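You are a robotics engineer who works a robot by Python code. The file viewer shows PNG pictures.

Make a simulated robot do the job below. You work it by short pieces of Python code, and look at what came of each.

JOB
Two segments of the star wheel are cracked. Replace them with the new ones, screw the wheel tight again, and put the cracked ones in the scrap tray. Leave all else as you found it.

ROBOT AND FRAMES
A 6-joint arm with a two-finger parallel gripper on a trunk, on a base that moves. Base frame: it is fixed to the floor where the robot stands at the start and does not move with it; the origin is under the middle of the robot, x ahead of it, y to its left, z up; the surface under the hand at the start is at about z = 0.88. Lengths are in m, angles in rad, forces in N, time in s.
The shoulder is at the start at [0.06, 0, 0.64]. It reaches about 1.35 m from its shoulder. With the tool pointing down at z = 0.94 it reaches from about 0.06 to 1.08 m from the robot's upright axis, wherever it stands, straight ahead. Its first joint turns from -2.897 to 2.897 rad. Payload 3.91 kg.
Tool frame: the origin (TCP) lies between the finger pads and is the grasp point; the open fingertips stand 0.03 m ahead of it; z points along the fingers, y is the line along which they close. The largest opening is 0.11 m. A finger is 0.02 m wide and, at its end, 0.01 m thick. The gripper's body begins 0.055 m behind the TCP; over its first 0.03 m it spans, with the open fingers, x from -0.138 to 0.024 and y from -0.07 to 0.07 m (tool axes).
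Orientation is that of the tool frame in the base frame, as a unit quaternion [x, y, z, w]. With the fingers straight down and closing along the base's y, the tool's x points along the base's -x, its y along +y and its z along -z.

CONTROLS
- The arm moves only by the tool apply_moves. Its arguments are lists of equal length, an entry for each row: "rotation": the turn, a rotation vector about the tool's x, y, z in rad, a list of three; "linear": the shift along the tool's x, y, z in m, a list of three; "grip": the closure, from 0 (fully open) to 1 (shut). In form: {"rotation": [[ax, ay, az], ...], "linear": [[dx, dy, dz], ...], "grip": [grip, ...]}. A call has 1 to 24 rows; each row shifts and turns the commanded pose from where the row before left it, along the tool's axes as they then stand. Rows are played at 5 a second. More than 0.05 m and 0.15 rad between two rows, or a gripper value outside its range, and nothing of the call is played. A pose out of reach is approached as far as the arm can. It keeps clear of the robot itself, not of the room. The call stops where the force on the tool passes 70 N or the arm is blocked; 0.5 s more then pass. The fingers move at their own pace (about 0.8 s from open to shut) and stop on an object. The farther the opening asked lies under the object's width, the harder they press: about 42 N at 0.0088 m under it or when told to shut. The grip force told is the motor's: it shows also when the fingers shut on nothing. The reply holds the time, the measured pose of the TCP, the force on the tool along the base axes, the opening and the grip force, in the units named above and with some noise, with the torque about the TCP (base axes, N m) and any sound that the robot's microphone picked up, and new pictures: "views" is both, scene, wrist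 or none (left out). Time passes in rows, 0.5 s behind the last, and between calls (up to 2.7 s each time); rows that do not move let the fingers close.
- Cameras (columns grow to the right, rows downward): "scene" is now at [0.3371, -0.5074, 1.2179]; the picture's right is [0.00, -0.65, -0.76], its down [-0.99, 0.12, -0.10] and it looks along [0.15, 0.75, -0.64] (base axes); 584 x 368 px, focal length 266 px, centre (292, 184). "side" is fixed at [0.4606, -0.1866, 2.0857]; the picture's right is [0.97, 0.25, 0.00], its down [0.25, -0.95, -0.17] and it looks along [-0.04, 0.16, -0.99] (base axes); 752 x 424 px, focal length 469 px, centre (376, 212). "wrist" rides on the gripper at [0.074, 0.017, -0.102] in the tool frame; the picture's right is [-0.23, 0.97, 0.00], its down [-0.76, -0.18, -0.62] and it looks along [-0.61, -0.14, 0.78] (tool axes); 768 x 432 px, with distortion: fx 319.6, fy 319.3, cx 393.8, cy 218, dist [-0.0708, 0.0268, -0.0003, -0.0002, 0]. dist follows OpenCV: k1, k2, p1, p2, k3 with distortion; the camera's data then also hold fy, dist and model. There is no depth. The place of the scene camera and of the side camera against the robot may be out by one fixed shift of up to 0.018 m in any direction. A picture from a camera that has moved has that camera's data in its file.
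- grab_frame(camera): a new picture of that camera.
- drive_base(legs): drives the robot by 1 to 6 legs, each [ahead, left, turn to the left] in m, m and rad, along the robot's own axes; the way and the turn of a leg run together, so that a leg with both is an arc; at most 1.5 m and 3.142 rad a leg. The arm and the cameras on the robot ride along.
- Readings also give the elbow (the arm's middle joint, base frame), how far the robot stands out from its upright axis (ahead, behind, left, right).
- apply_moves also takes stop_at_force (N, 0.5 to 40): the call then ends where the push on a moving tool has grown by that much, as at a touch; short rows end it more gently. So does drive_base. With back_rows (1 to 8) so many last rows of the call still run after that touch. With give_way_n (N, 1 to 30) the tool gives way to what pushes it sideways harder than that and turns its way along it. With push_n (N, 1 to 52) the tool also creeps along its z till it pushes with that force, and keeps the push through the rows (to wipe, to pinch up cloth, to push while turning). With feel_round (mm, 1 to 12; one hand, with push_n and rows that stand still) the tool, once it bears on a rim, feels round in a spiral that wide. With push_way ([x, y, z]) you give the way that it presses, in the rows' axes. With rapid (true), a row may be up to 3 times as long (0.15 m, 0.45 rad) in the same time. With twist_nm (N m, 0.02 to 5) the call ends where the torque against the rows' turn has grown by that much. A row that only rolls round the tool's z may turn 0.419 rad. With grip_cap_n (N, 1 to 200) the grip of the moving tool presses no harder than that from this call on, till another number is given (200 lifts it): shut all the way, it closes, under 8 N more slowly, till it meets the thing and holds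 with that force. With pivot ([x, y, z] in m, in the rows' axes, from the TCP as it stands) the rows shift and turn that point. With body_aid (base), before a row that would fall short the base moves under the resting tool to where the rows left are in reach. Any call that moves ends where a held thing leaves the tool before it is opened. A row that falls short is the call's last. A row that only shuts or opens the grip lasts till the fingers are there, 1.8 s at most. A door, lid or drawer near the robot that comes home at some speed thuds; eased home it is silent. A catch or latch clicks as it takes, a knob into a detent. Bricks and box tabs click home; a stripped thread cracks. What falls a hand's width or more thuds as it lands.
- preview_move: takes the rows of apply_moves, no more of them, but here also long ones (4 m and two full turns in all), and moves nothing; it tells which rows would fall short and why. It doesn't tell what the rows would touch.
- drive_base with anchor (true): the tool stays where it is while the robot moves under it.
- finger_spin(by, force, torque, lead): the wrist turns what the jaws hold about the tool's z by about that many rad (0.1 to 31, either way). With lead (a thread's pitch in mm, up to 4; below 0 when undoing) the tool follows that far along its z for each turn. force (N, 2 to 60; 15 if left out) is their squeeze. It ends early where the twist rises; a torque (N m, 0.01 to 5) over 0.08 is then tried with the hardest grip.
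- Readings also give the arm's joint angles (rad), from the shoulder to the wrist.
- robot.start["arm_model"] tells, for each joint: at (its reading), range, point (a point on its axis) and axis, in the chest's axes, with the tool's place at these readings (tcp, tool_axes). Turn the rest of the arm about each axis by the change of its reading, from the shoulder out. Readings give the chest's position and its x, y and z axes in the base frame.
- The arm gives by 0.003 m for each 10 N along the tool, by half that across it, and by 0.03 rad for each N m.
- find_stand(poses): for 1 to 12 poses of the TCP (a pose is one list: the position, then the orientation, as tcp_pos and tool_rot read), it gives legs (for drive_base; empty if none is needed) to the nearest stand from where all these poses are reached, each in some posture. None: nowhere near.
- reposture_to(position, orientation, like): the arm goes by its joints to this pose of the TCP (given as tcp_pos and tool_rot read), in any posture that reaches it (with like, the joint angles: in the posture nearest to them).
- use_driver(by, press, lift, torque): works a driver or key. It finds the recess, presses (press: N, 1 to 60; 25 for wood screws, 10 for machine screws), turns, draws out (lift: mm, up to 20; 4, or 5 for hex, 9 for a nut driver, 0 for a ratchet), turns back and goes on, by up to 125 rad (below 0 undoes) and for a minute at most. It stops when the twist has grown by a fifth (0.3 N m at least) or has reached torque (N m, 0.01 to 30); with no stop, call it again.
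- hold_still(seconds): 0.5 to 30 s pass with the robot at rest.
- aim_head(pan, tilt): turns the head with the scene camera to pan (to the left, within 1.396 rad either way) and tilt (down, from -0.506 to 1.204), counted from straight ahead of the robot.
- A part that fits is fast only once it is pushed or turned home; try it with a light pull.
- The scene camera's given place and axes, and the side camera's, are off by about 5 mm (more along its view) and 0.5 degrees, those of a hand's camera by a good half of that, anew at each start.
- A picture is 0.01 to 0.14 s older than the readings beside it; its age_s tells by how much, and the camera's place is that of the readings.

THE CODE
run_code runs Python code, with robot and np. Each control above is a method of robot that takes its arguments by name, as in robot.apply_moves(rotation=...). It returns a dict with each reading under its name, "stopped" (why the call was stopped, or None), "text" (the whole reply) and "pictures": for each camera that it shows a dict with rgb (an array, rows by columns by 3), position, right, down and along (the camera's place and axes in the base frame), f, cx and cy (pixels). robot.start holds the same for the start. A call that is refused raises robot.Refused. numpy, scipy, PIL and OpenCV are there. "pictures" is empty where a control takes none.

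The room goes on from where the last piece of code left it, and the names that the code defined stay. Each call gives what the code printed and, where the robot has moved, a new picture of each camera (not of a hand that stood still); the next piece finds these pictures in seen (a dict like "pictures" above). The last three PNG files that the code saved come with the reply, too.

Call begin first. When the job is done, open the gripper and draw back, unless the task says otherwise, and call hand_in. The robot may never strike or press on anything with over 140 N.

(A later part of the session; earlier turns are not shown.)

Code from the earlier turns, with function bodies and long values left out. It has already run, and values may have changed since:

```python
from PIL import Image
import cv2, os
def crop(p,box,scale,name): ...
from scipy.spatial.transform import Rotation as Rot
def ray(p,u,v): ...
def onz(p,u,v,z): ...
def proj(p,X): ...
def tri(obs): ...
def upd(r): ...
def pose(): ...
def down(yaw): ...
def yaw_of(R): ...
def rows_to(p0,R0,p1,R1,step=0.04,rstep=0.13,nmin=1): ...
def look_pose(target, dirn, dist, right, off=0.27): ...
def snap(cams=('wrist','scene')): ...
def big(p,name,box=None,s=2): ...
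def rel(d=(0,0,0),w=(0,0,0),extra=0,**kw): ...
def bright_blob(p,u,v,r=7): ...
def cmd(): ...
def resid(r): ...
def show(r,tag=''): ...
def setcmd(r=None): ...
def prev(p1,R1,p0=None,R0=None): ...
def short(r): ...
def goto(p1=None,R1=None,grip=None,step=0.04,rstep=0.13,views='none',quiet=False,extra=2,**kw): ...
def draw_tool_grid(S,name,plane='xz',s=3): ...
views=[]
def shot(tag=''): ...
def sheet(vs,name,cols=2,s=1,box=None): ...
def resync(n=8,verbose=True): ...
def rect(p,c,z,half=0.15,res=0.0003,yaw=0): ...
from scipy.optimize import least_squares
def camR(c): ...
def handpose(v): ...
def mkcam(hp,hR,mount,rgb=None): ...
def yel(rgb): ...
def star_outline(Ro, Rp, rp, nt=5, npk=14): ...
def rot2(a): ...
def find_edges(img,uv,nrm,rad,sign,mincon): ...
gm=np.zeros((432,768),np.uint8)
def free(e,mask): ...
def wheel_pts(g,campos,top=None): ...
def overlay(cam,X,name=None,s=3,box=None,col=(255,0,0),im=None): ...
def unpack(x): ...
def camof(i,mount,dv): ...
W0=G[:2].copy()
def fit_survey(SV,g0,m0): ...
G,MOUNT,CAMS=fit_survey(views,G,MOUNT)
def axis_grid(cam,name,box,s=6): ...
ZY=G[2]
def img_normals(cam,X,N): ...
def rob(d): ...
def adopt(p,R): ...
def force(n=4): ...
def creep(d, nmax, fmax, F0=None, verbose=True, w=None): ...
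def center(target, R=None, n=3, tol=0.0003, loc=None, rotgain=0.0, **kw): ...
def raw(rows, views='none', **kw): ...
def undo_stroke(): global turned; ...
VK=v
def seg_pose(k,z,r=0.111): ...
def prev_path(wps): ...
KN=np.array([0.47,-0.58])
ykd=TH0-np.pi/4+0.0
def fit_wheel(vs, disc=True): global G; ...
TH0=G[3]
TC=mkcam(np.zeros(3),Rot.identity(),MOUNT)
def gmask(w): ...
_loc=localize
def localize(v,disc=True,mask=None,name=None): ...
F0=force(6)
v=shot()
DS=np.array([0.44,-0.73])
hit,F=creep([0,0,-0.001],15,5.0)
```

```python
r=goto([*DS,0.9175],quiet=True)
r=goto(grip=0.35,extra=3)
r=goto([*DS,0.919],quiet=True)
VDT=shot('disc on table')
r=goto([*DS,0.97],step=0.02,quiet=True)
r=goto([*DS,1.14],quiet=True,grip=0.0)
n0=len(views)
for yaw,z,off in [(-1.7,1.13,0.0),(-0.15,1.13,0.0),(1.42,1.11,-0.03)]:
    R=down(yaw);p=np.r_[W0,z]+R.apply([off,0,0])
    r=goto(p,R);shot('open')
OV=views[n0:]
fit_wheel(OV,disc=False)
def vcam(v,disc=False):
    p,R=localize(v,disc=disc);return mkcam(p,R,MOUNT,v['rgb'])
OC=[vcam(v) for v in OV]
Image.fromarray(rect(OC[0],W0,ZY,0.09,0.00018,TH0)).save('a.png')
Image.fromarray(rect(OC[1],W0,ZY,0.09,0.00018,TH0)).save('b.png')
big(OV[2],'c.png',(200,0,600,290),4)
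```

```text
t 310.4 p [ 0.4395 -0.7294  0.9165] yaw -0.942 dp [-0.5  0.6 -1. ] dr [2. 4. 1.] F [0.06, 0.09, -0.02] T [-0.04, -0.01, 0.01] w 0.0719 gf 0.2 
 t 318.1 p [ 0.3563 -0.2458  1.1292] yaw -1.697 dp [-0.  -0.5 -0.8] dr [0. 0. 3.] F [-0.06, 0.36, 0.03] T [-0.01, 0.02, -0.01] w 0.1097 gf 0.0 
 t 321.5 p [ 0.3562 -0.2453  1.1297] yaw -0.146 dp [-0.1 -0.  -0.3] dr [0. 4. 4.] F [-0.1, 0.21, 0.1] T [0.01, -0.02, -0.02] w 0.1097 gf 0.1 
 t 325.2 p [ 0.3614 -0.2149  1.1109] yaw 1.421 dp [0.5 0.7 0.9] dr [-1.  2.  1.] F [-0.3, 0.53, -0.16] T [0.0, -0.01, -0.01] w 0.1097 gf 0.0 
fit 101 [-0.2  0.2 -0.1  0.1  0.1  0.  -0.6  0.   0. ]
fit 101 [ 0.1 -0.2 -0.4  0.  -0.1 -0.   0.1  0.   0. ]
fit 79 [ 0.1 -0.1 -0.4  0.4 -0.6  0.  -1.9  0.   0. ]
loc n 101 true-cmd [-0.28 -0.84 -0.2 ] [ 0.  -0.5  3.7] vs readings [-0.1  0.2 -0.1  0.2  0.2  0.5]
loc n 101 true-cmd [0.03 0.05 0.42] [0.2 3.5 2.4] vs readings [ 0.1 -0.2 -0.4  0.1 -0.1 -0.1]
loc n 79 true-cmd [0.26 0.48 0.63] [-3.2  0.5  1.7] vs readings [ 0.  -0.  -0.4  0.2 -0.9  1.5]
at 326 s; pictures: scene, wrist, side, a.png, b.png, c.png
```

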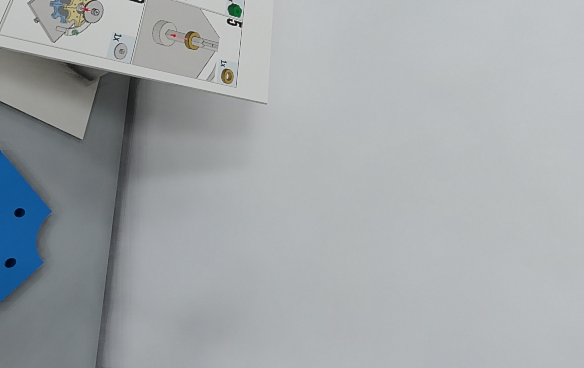

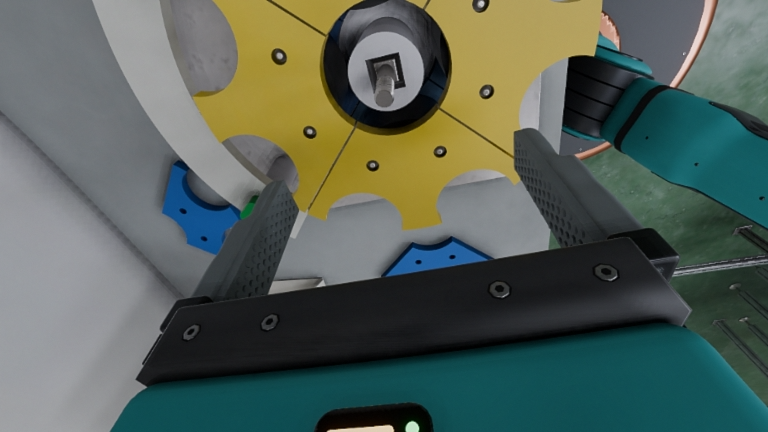

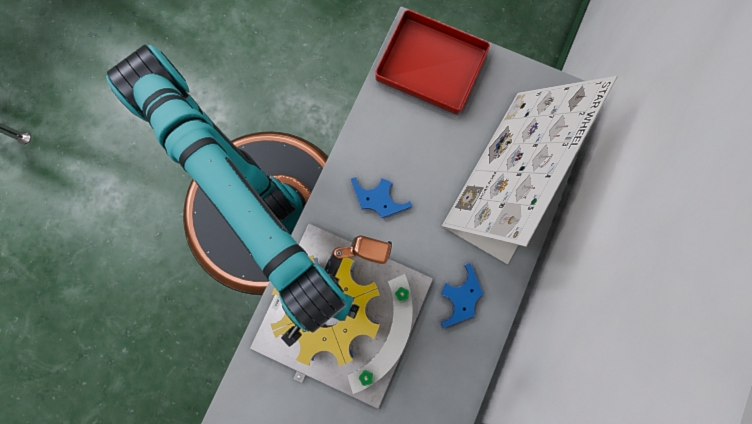

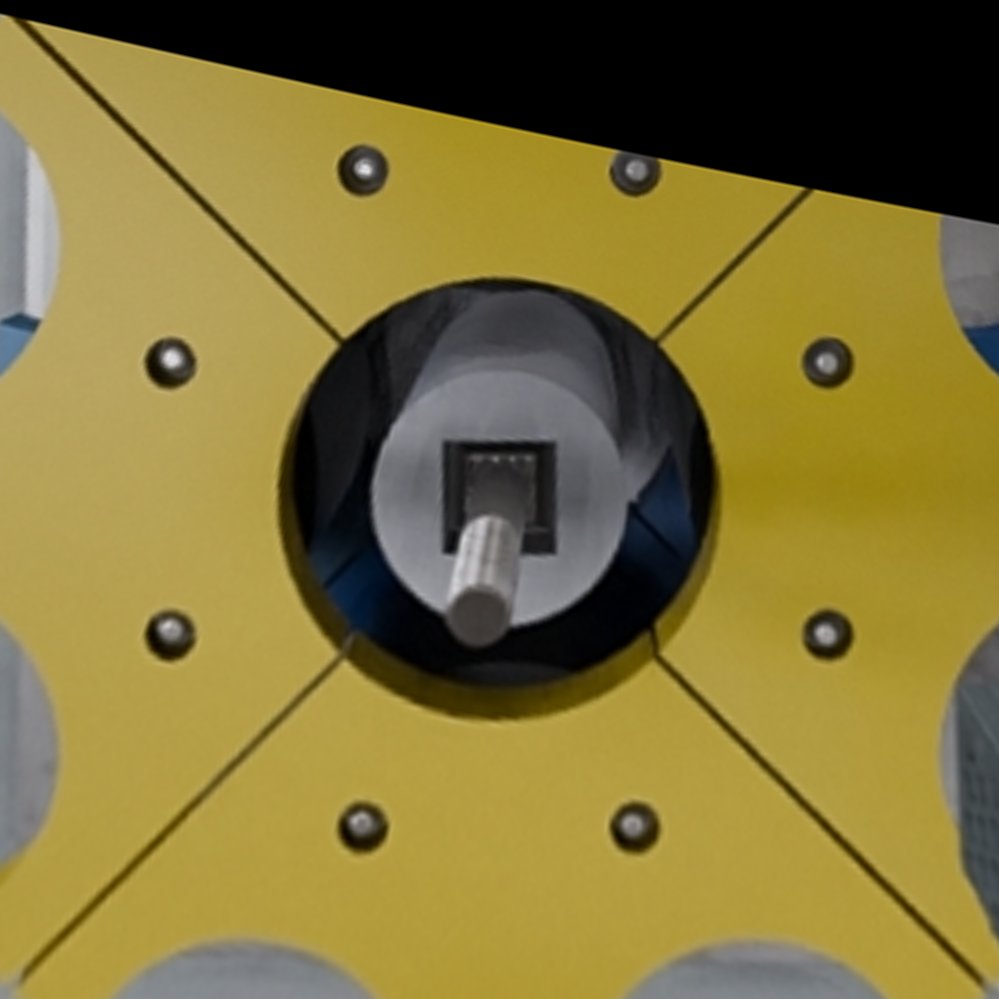

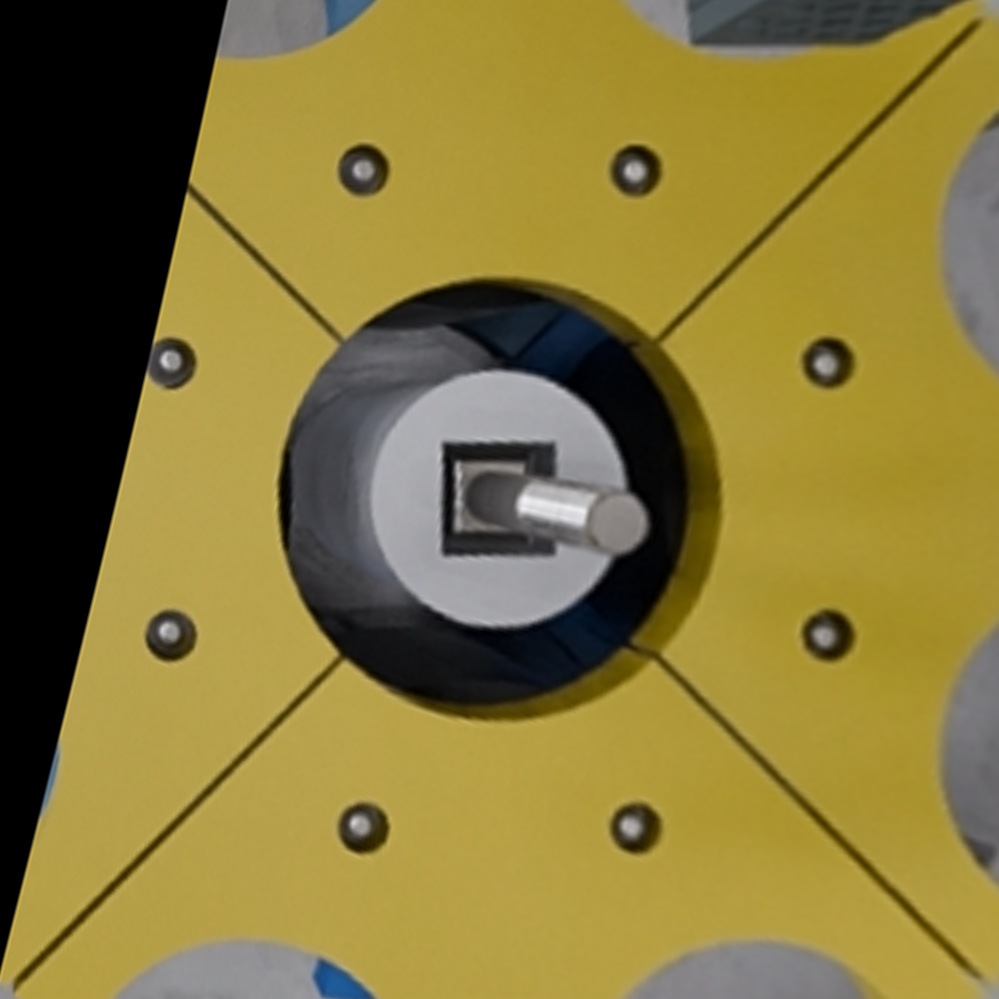

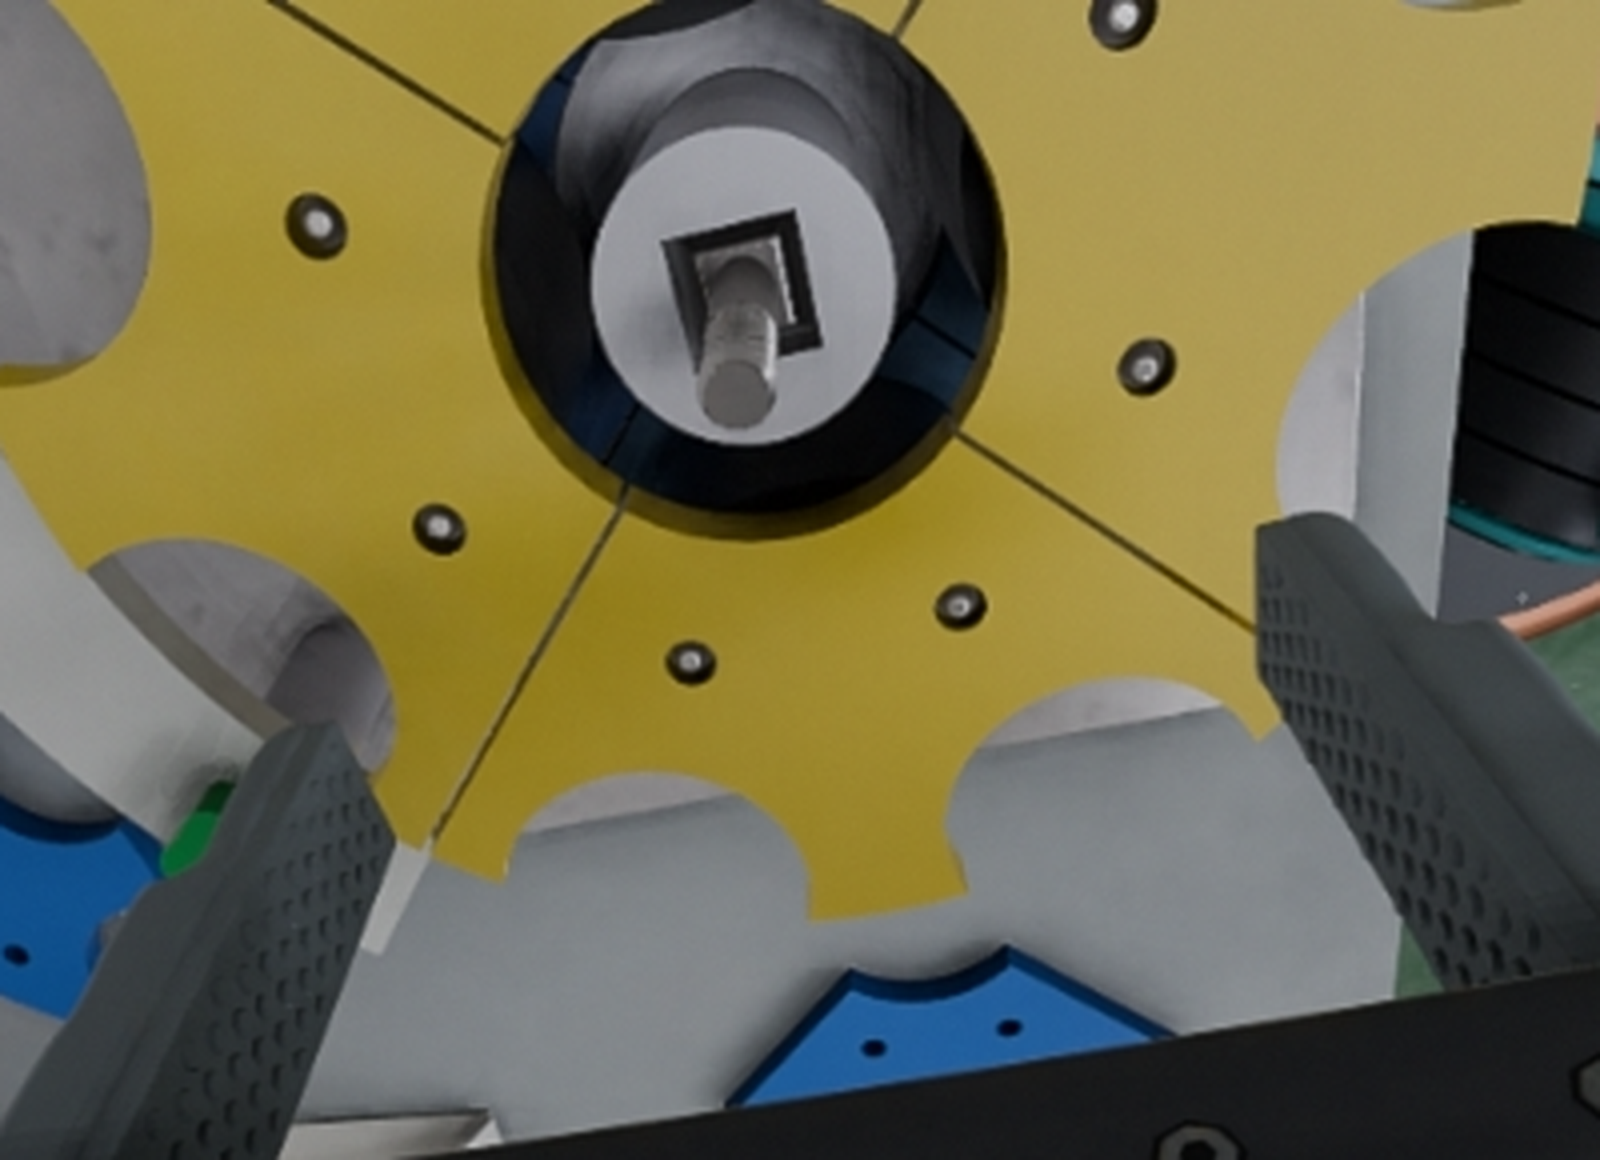

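```python
RO,RP,RPK,RI,THK=0.125,0.1202,0.0319,0.040,0.012
HOLES=np.array([[0.064*np.cos(np.pi/8),s*0.064*np.sin(np.pi/8)] for s in(-1,1)]);RH=0.0045
def seg_outline():
    P=[];N=[];K=[]
    b=np.arccos((RO**2+RP**2-RPK**2)/(2*RO*RP)); g=np.arccos((RP**2+RPK**2-RO**2)/(2*RP*RPK));h=np.pi/8-b
    def add(p,n,k):P.append(p);N.append(n);K.append(k)
    u=lambda a:np.array([np.cos(a),np.sin(a)])
    for a in list(np.linspace(-0.8,0.8,7)*h)+[s*(np.pi/4-t*h) for s in(-1,1) for t in(0.25,0.5,0.75)]: add(RO*u(a),u(a),0)
    for s in(-1,1):
        a=s*np.pi/8
        for t in np.linspace(-0.93,0.93,24)*g: add(RP*u(a)-RPK*u(a+t),u(a+t),0)
        n=u(s*3*np.pi/4)
        for r in np.linspace(0.044,0.121,20): add(r*u(s*np.pi/4)-0.0006*n,n,1)
    for a in np.linspace(-0.7,0.7,16): add(RI*u(a),-u(a),2)
    for c in HOLES:
        for a in np.linspace(0,2*np.pi,16,endpoint=False): add(c+RH*u(a),-u(a),3)
    return np.c_[P,np.zeros(len(P))],np.c_[N,np.zeros(len(N))],np.array(K)
SP,SN,SK=seg_outline()
def blu(rgb):
    a=rgb.astype(float);return a[...,2]-a[...,0]
def seg_pts(o,R,campos,top=None):
    # o: the segment's wheel centre on its top face; R: x along the tooth, z up
    X=o+R.apply(SP);N=R.apply(SN);up=R.apply([0,0,1.])
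    if top is None: top=(((campos-X)*N).sum(1)<0)|(SK==3)
    return X-np.outer(~top,up)*THK,N,top,up
def edge_norms(cam,X,N,up):
    uv=proj(cam,X);t=proj(cam,X+1e-4*np.cross(N,up))-uv;nn=np.c_[t[:,1],-t[:,0]];nn/=np.linalg.norm(nn,axis=1)[:,None]+1e-12
    return uv,nn*np.sign(((proj(cam,X+1e-4*N)-uv)*nn).sum(1))[:,None]
def fit_seg(cam,o,R,col,mask,sig=(0.01,0.01,0.0005,0.002,0.002,0.1),rads=(8,5,3,2),kinds=(0,1,2,3),name=None,mincon=15,box=(130,0,660,290)):
    I=col(cam['rgb']);piv=np.array([0.08,0,0]);c0=o+R.apply(piv);x=np.zeros(6)
    def ps(x):
        R1=R*Rot.from_rotvec(x[3:]);return c0+R.apply(x[:3])-R1.apply(piv),R1
    for rad in rads:
        X,N,top,up=seg_pts(*ps(x),cam['position']);uv,nn=edge_norms(cam,X,N,up)
        e,ok=find_edges(I,uv,nn,rad,-1,mincon);ok&=free(e,mask)&free(uv,mask)&np.isin(SK,kinds)
        ok&=~((SK==3)&((((cam['position']-X)*N).sum(1)>0)|(rad>4)))
        res=lambda x:((proj(cam,seg_pts(*ps(x),None,top)[0][ok])-e[ok])*nn[ok]).sum(1)
        s=least_squares(lambda x:np.r_[rob(res(x)/(0.4 if rad<5 else 2)),x/np.array(sig)],x,x_scale=1e-3);x=s.x
    d=res(x);print('seg n',ok.sum(),'med|e| %.2f'%np.median(abs(d)),'out',(abs(d)>1).sum(),'delta',(x*1000).round(1))
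    if name:
        X=seg_pts(*ps(x),None,top)[0];im=overlay(cam,X[~ok],s=3,col=(0,255,0));overlay(cam,X[ok],name,3,box,im=im)
    return ps(x)
RG=0.111
def grip_pose(o,a,ztop):
    return np.r_[o[:2]+RG*np.array([np.cos(a),np.sin(a)]),ztop-THK+0.031],down(a)
ZYt=1.0114
aA=TH0+np.pi/2
pYA,RYA=grip_pose(W0,aA,ZYt);print(pYA)
r=goto(pYA+[0,0,0.06],RYA,grip=0.55)
r=goto(pYA+[0,0,0.02],RYA,step=0.01,quiet=True)
center(pYA+[0,0,0.02],RYA,n=2,disc=False)
r=goto(pYA,RYA,step=0.005)
p,R=center(pYA,RYA,n=2,disc=False,name='a.png')
```

```text
[ 0.373  -0.1355  1.0304]
 t 326.8 p [ 0.3722 -0.1349  1.0909] yaw 1.418 dp [-0.8  0.6  0.5] dr [-6.  0. -2.] F [0.21, 1.23, -0.54] T [-0.02, 0.06, -0.02] w 0.0502 gf 0.1 
loc n 64 true-cmd [-0.16  0.92  1.09] [-1.4 -2.4 -0.4] vs readings [ 0.5  0.8  0.4 -0.4 -1.2  0.9]
loc n 64 true-cmd [-0.32  0.09  0.22] [-1.9 -2.  -0.5] vs readings [-0.1  0.4 -0.2 -0.4 -1.3  0.4]
 t 332.1 p [ 0.3737 -0.1372  1.0315] yaw 1.418 dp [ 0.7 -1.7  1.1] dr [ 0.  0. -2.] F [-0.47, -0.31, 0.06] T [0.02, -0.01, 0.02] w 0.0502 gf 0.1 
loc n 63 true-cmd [ 0.44 -0.49 -0.28] [-2.1 -1.7 -0.6] vs readings [ 0.2  0.9 -0.7 -0.4 -1.8 -0.2]
loc n 63 true-cmd [ 0.45 -0.51 -0.28] [-1.9 -1.7 -0.6] vs readings [ 0.2  0.9 -0.7 -0.3 -1.9 -0.2]
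at 335 s; pictures: scene, wrist, side, a.png
```

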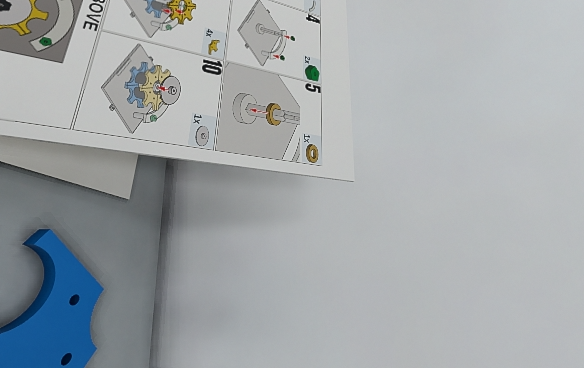

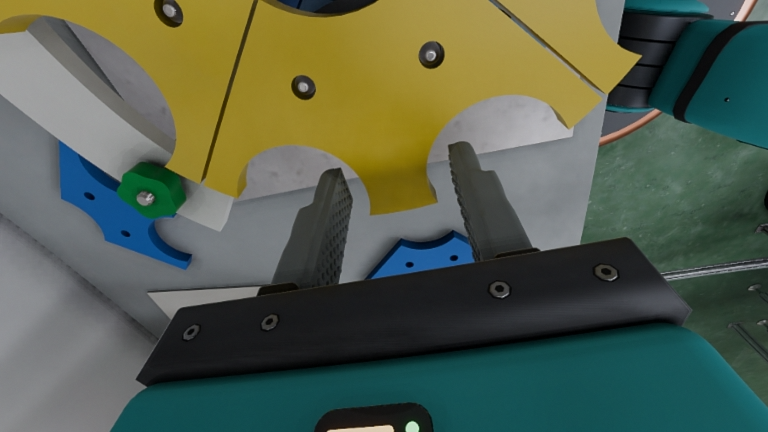

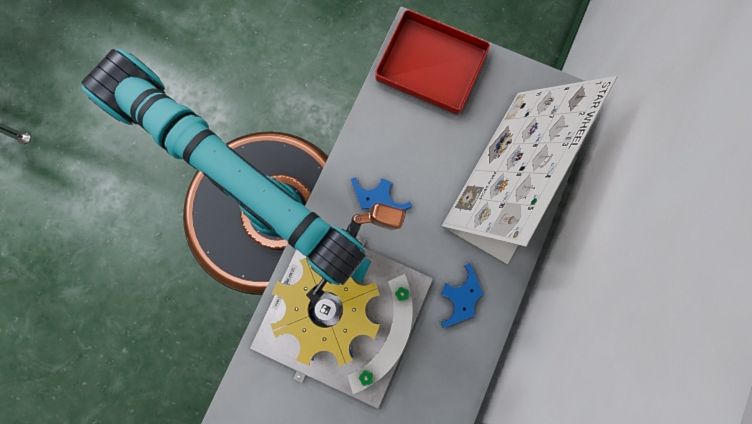

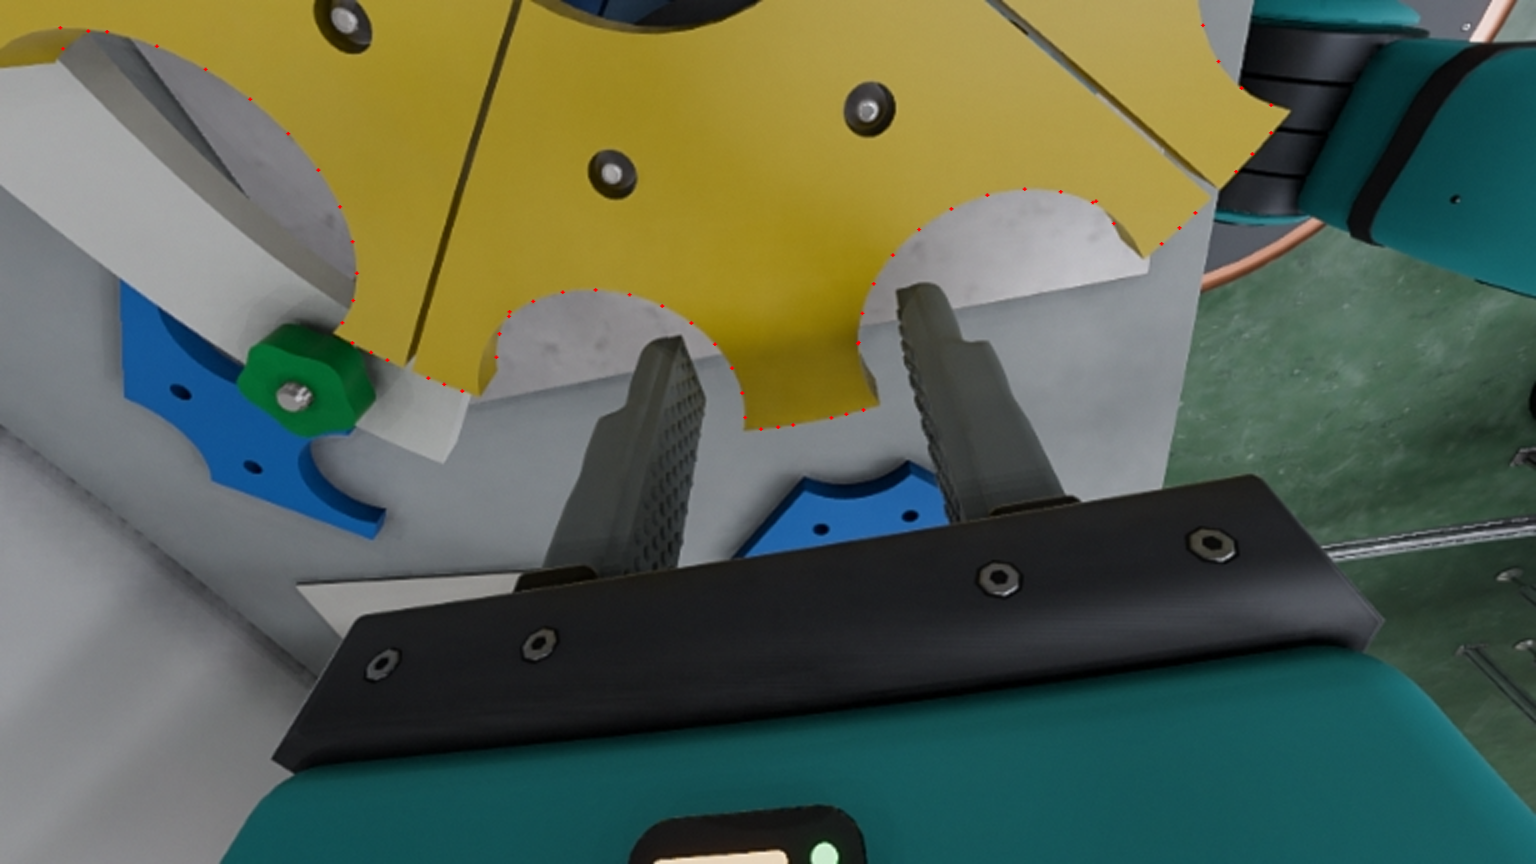

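```python
F0=force(6);print(F0)
r=goto(grip=0.67,extra=2,quiet=True)
r=goto(grip=1.0,extra=6);v=shot('YA gripped');YA_GRIP=v;localize(v,disc=False)
RSEG=Rot.from_matrix(np.diag([-1.,1,-1]));OSEG=np.array([RG,0,0.019])   # nominal segment in the tool frame
def in_hand(v,col,name=None,kinds=(0,1,2,3),o=None,R=None):
    cam=dict(TC);cam['rgb']=v['rgb']
    o,R=fit_seg(cam,OSEG if o is None else o,RSEG if R is None else R,col,gmask(v['w']),sig=(0.003,0.003,0.002,0.03,0.05,0.05),rads=(6,4,3,2),name=name,kinds=kinds,box=(130,0,660,260))
    print('  in hand: holes',(o+R.apply(np.c_[HOLES,[0,0]])).round(4).tolist(),'rot mrad',((RSEG.inv()*R).as_rotvec()*1000).round(0));return o,R
in_hand(v,yel,kinds=(0,3))
for i in range(8):
    p,R=cmd();r=goto(p+[0,0,0.002],step=0.002,quiet=True,extra=4);F=np.array(r['mean force'])-F0;print(r['tcp_pos'],F,r['torque'],r['grip_width'])
    if np.linalg.norm(F)>7: break
v=shot();in_hand(v,yel,'a.png',kinds=(0,3))
```

```text
[-0.04 -0.01 -0.1 ]
 t 339.0 p [ 0.3723 -0.1365  1.0316] yaw 1.421 dp [-0.7 -1.   1.2] dr [-1.  2.  1.] F [0.21, -0.02, -0.2] T [-0.01, -0.01, 0.07] w 0.0322 gf 42.2 
loc n 56 true-cmd [-0.24  0.04  0.03] [-0.5  0.1 -1.1] vs readings [ 0.4 -0.  -0.8  0.2 -0.6 -1.1]
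seg n 60 med|e| 0.09 out 1 delta [ 0.1 -0.1 -0.6  2.2  0.2  2. ]
  in hand: holes [[0.0518, -0.0247, 0.0197], [0.0519, 0.0243, 0.0196]] rot mrad [2. 0. 2.]
[0.3724, -0.1361, 1.033] [ 0.08 -0.35 -0.57] [0.0, 0.0, 0.01] 0.0322
[0.3728, -0.1348, 1.0335] [ 0.21 -0.09 -0.67] [0.05, -0.02, 0.03] 0.0322
[0.3731, -0.136, 1.0363] [ 0.23 -0.02 -0.77] [0.04, 0.02, 0.03] 0.0322
[0.3727, -0.1359, 1.0381] [-0.02  0.36 -0.73] [0.03, -0.01, -0.01] 0.0322
[0.3724, -0.1355, 1.04] [ 0.14 -0.2  -0.83] [-0.01, 0.01, -0.02] 0.0322
[0.3718, -0.1355, 1.0439] [ 0.21 -0.27 -0.76] [0.01, 0.0, 0.0] 0.0322
[0.3714, -0.1357, 1.0438] [ 0.03 -0.26 -0.5 ] [0.02, -0.03, 0.0] 0.0322
[0.3722, -0.1369, 1.0466] [-0.13  0.1  -0.62] [0.03, 0.0, 0.0] 0.0322
seg n 59 med|e| 0.07 out 0 delta [ 0.  -0.1 -0.6  3.1  2.   1.7]
  in hand: holes [[0.0518, -0.0247, 0.0196], [0.0519, 0.0243, 0.0194]] rot mrad [3. 2. 2.]
at 349 s; pictures: scene, wrist, side, a.png
```

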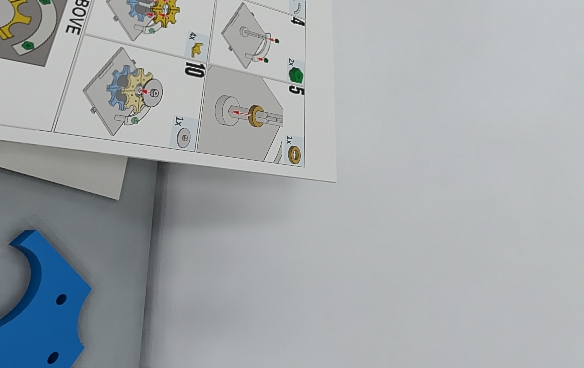

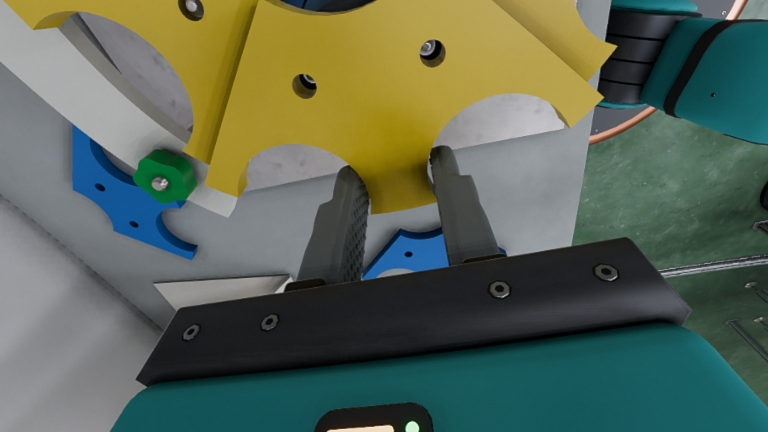

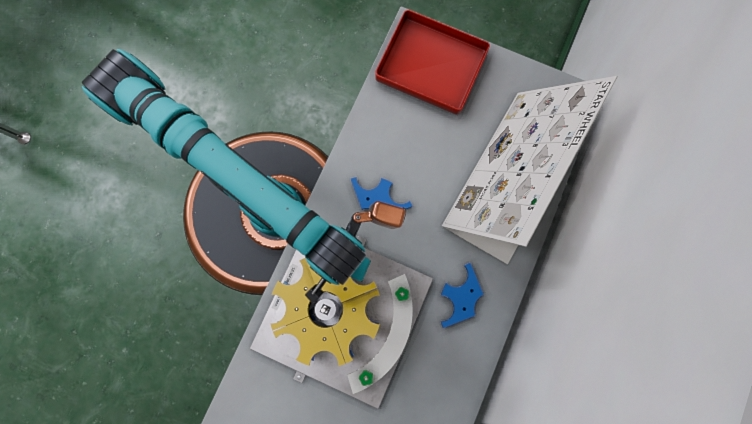

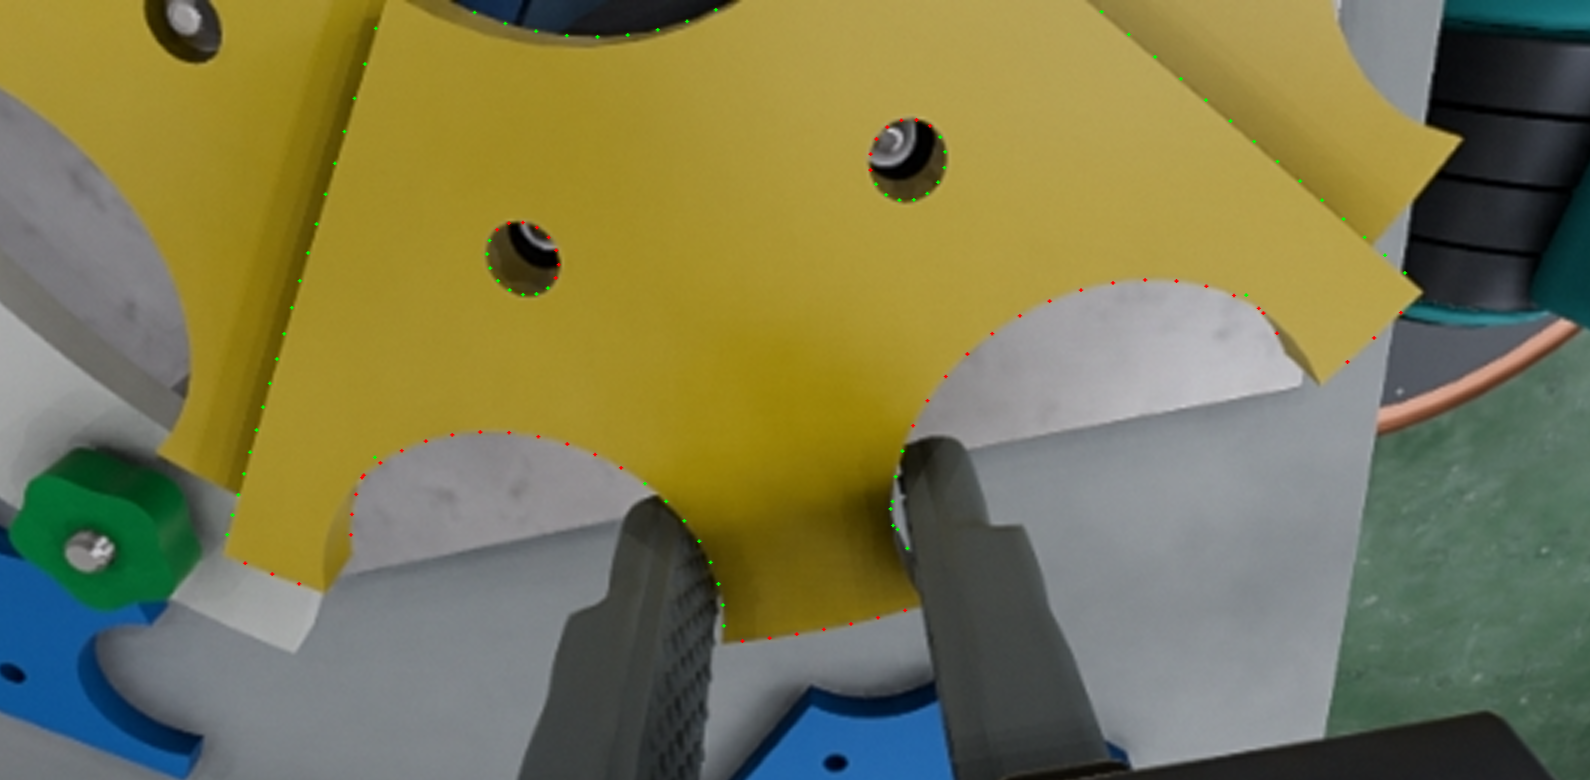

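```python
r=goto(np.r_[pYA[:2],1.10],step=0.015,quiet=True)
YS=np.array([0.43,0.25])
print(prev_path([([*YS,1.10],RYA),([*YS,0.911],RYA)]))
r=goto([*YS,1.10],RYA,step=0.03)
r=goto([*YS,0.917],RYA,step=0.025)
v=shot();in_hand(v,yel,'a.png')
hit,F=creep([0,0,-0.001],12,1.5)
print(hit)
```

```text
(3, 'every row is in reach')
 t 354.1 p [0.4297 0.2489 1.099 ] yaw 1.421 dp [-0.3 -1.1 -1. ] dr [0. 0. 1.] F [0.03, 0.3, -0.48] T [0.03, -0.01, 0.02] w 0.0322 gf 41.9 
 t 356.2 p [0.4297 0.2507 0.9183] yaw 1.421 dp [-0.3  0.7  1.3] dr [0. 0. 1.] F [-0.14, 0.39, -1.77] T [0.04, 0.02, 0.0] w 0.0322 gf 42.1 
seg n 100 med|e| 0.12 out 3 delta [ 0.2 -0.1 -0.8  1.7  0.4 -0.8]
  in hand: holes [[0.0517, -0.0246, 0.0198], [0.0516, 0.0244, 0.0197]] rot mrad [ 2.  0. -1.]
  z 0.9160 read [0.4304, 0.249, 0.9151] dF [ 0.6 -0.3  0.3] T [0.02, 0.02, 0.01] w 0.0322
  z 0.9150 read [0.4305, 0.2494, 0.9146] dF [0.3 0.1 0.1] T [0.03, 0.01, -0.03] w 0.0322
  z 0.9140 read [0.4294, 0.2498, 0.9128] dF [ 0.4 -0.   0.1] T [0.01, -0.02, -0.01] w 0.0322
  z 0.9130 read [0.4291, 0.2494, 0.9125] dF [ 0.3 -0.  -0. ] T [0.08, 0.01, 0.01] w 0.0322
  z 0.9120 read [0.431, 0.249, 0.9111] dF [ 0.4 -0.2 -0.1] T [0.04, 0.0, -0.02] w 0.0322
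  z 0.9110 read [0.4308, 0.2487, 0.9103] dF [0.6 0.  1.1] T [0.04, -0.03, 0.03] w 0.0322
  z 0.9100 read [0.4307, 0.2485, 0.9102] dF [0.9 0.9 3.4] T [-0.05, 0.0, 0.0] w 0.0322
True
at 366 s; pictures: scene, wrist, side, a.png
```

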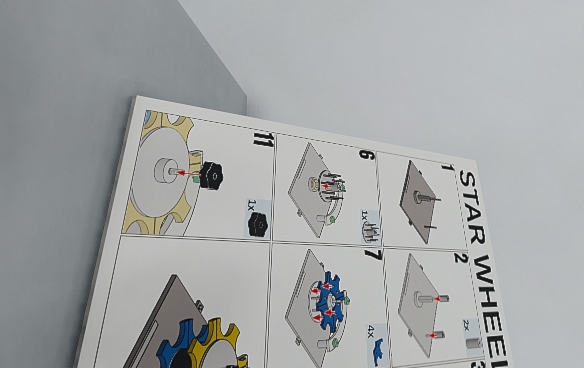

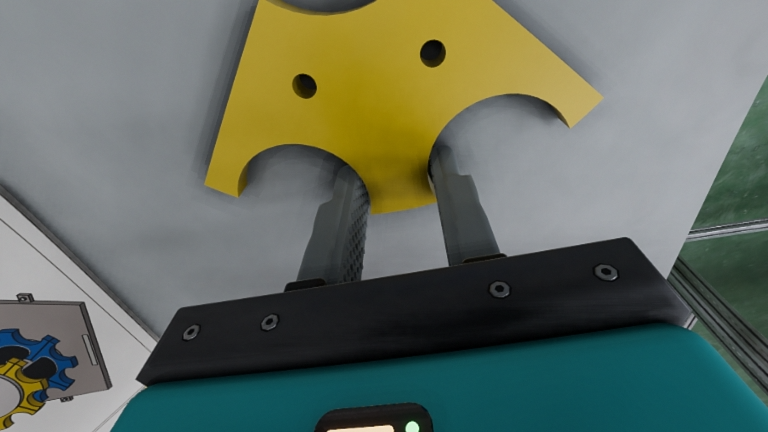

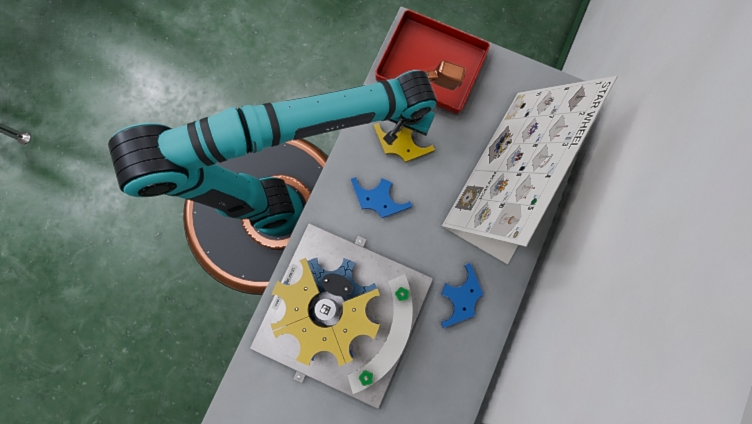

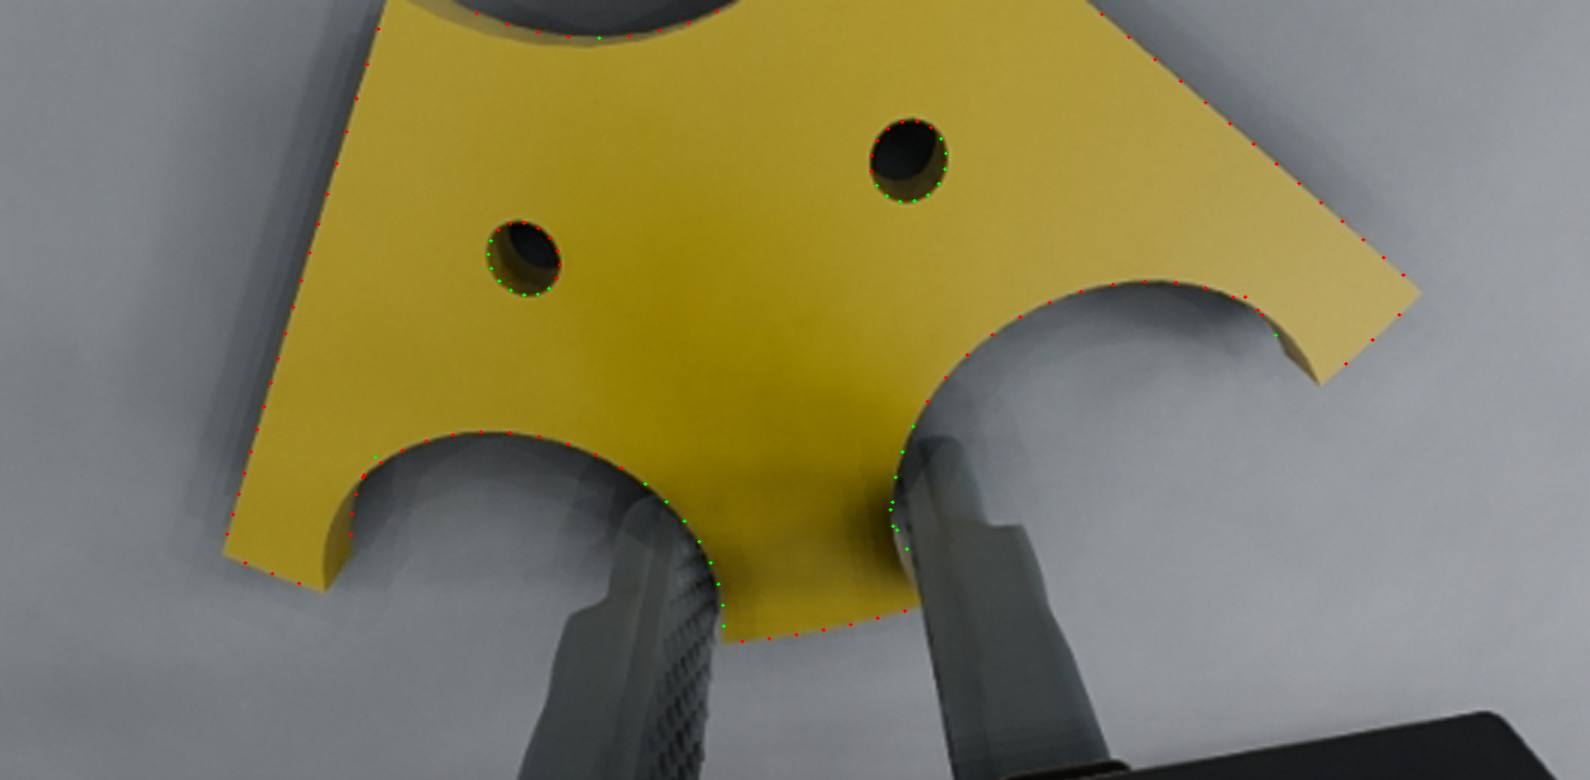

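```python
r=goto([*YS,0.911],quiet=True)
r=goto(grip=0.55,extra=3)
r=goto([*YS,0.95],step=0.015,quiet=True)
r=goto([*YS,1.11],quiet=True,grip=0.0)
present=[0,2,3]
def wheel_sel(X):
    # points of the yellow star that belong to segments that are in place
    a=(np.arctan2(X[:,1]-G[1],X[:,0]-G[0])-G[3]+np.pi/4)%(2*np.pi)
    return np.isin((a//(np.pi/2)).astype(int),present)
def yellow_model(cam):
    Xs=[];Ns=[]
    for k in present:
        R=Rot.from_euler('z',G[3]+k*np.pi/2);X,N,top,up=seg_pts(np.r_[G[:2],G[2]],R,cam['position'])
        side=np.sign(SP[:,1]).astype(int)
        keep=(SK==0)|(SK==2)|((SK==3)&(((cam['position']-X)*N).sum(1)<0))|((SK==1)&~np.isin((k+side)%4,present))
        Xs.append(X[keep]);Ns.append(N[keep])
    return np.concatenate(Xs),np.concatenate(Ns)
def localize(v,mask=None,name=None,freeang=False,quiet=False,**kw):
    hp,hR=handpose(v);x=np.zeros(7);Y=yel(v['rgb']);m=gmask(v['w']);mask=m if mask is None else (m|mask)
    cf=lambda x:mkcam(hp+x[:3],Rot.from_rotvec(x[3:6])*hR,MOUNT,v['rgb'])
    c=np.r_[G[:2],0];tw=lambda X,x:Rot.from_euler('z',x[6]).apply(X-c)+c
    for rad in(6,3,2):
        cam=cf(x);X,N=yellow_model(cam);uv,nn=edge_norms(cam,tw(X,x),N,np.array([0,0,1.]))
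        e,ok=find_edges(Y,uv,nn,rad,-1,20);ok&=free(e,mask)&free(uv,mask)&(((X-cam['position'])@cam['along'])>0.03)
        res=lambda x:((proj(cf(x),tw(X[ok],x))-e[ok])*nn[ok]).sum(1)
        x=least_squares(lambda x:np.r_[rob(res(x)/0.4),x[:3]/0.0006,x[3:6]/0.0012,x[6]/(0.03 if freeang else 0.0005)],x,x_scale=1e-3).x
    p,R=hp+x[:3],Rot.from_rotvec(x[3:6])*hR
    if not quiet: print('loc n',ok.sum(),'e %.2f'%np.median(abs(res(x))),'true-cmd',((p-v['cp'])*1000).round(2),((R*v['cR'].inv()).as_rotvec()*1000).round(1),'vs readings',(x*1000).round(1))
    if name: overlay(cf(x),tw(X[ok],x),name,2)
    v['dth']=x[6]
    return p,R
n0=len(views)
uA=np.array([np.cos(aA),np.sin(aA)]);SA=W0+0.059*uA
for yaw,z,off in [(aA,1.11,-0.03),(aA-1.57,1.10,-0.02),(aA-3.14,1.10,0.0),(aA-3.14,1.08,0.06)]:
    R=down(yaw);p=np.r_[SA,z]+R.apply([off,0,0])
    r=goto(p,R);shot('spacer')
PV=views[n0:];PC=[mkcam(*localize(v,freeang=True),MOUNT,v['rgb']) for v in PV]
sheet([rect(c,SA,ZY-0.012,0.07,0.0002,aA-np.pi/2) for c in PC],'a.png',2)
big(PV[3],'b.png',(200,0,600,290),4)
```

```text
t 367.6 p [0.4304 0.2485 0.9102] yaw 1.421 dp [ 0.4 -1.5 -0.8] dr [-2. -1.  1.] F [0.0, 0.09, 0.04] T [-0.01, -0.02, 0.0] w 0.0493 gf 0.1 
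 t 372.9 p [ 0.3698 -0.1575  1.1096] yaw 1.421 dp [ 0.1 -0.2 -0.4] dr [2. 1. 1.] F [-0.66, -2.15, 0.09] T [-0.02, 0.0, 0.01] w 0.11 gf 0.1 
 t 376.4 p [ 0.3842 -0.1896  1.098 ] yaw -0.154 dp [-0.8  0.3 -2. ] dr [ 0.  4. -4.] F [0.4, -0.29, 0.34] T [-0.02, 0.04, 0.06] w 0.11 gf 0.0 
 t 380.5 p [ 0.3646 -0.186   1.1002] yaw -1.724 dp [-0.6  0.9  0.2] dr [ 3. -0. -4.] F [-0.24, -0.6, 0.13] T [-0.02, -0.01, 0.0] w 0.11 gf 0.0 
 t 382.1 p [ 0.3725 -0.127   1.0785] yaw -1.721 dp [-1.6  0.6 -1.5] dr [ 2.  1. -1.] F [0.14, 1.05, -0.68] T [0.0, 0.01, -0.01] w 0.11 gf 0.0 
loc n 100 e 0.18 true-cmd [ 0.25  0.86 -1.3 ] [-3.7  1.3 -1.5] vs readings [-0.1 -0.1 -0.6 -0.6 -1.2 -0.   0.8]
loc n 200 e 0.12 true-cmd [ 0.36 -0.23 -0.99] [-1.6  4.6 -2.2] vs readings [ 0.8  0.4  0.2 -1.1 -0.2  0.1  0.6]
loc n 185 e 0.19 true-cmd [-0.75 -0.03 -0.89] [ 2.4  0.8 -2. ] vs readings [-0.1 -0.3 -0.8 -1.6  0.2 -0.   1. ]
loc n 71 e 0.15 true-cmd [-0.95  0.63 -1.68] [ 3.9 -0.5 -0.2] vs readings [ 0.6 -0.2 -0.8 -0.2 -0.   0.3  2.8]
at 383 s; pictures: scene, wrist, side, a.png, b.png
```

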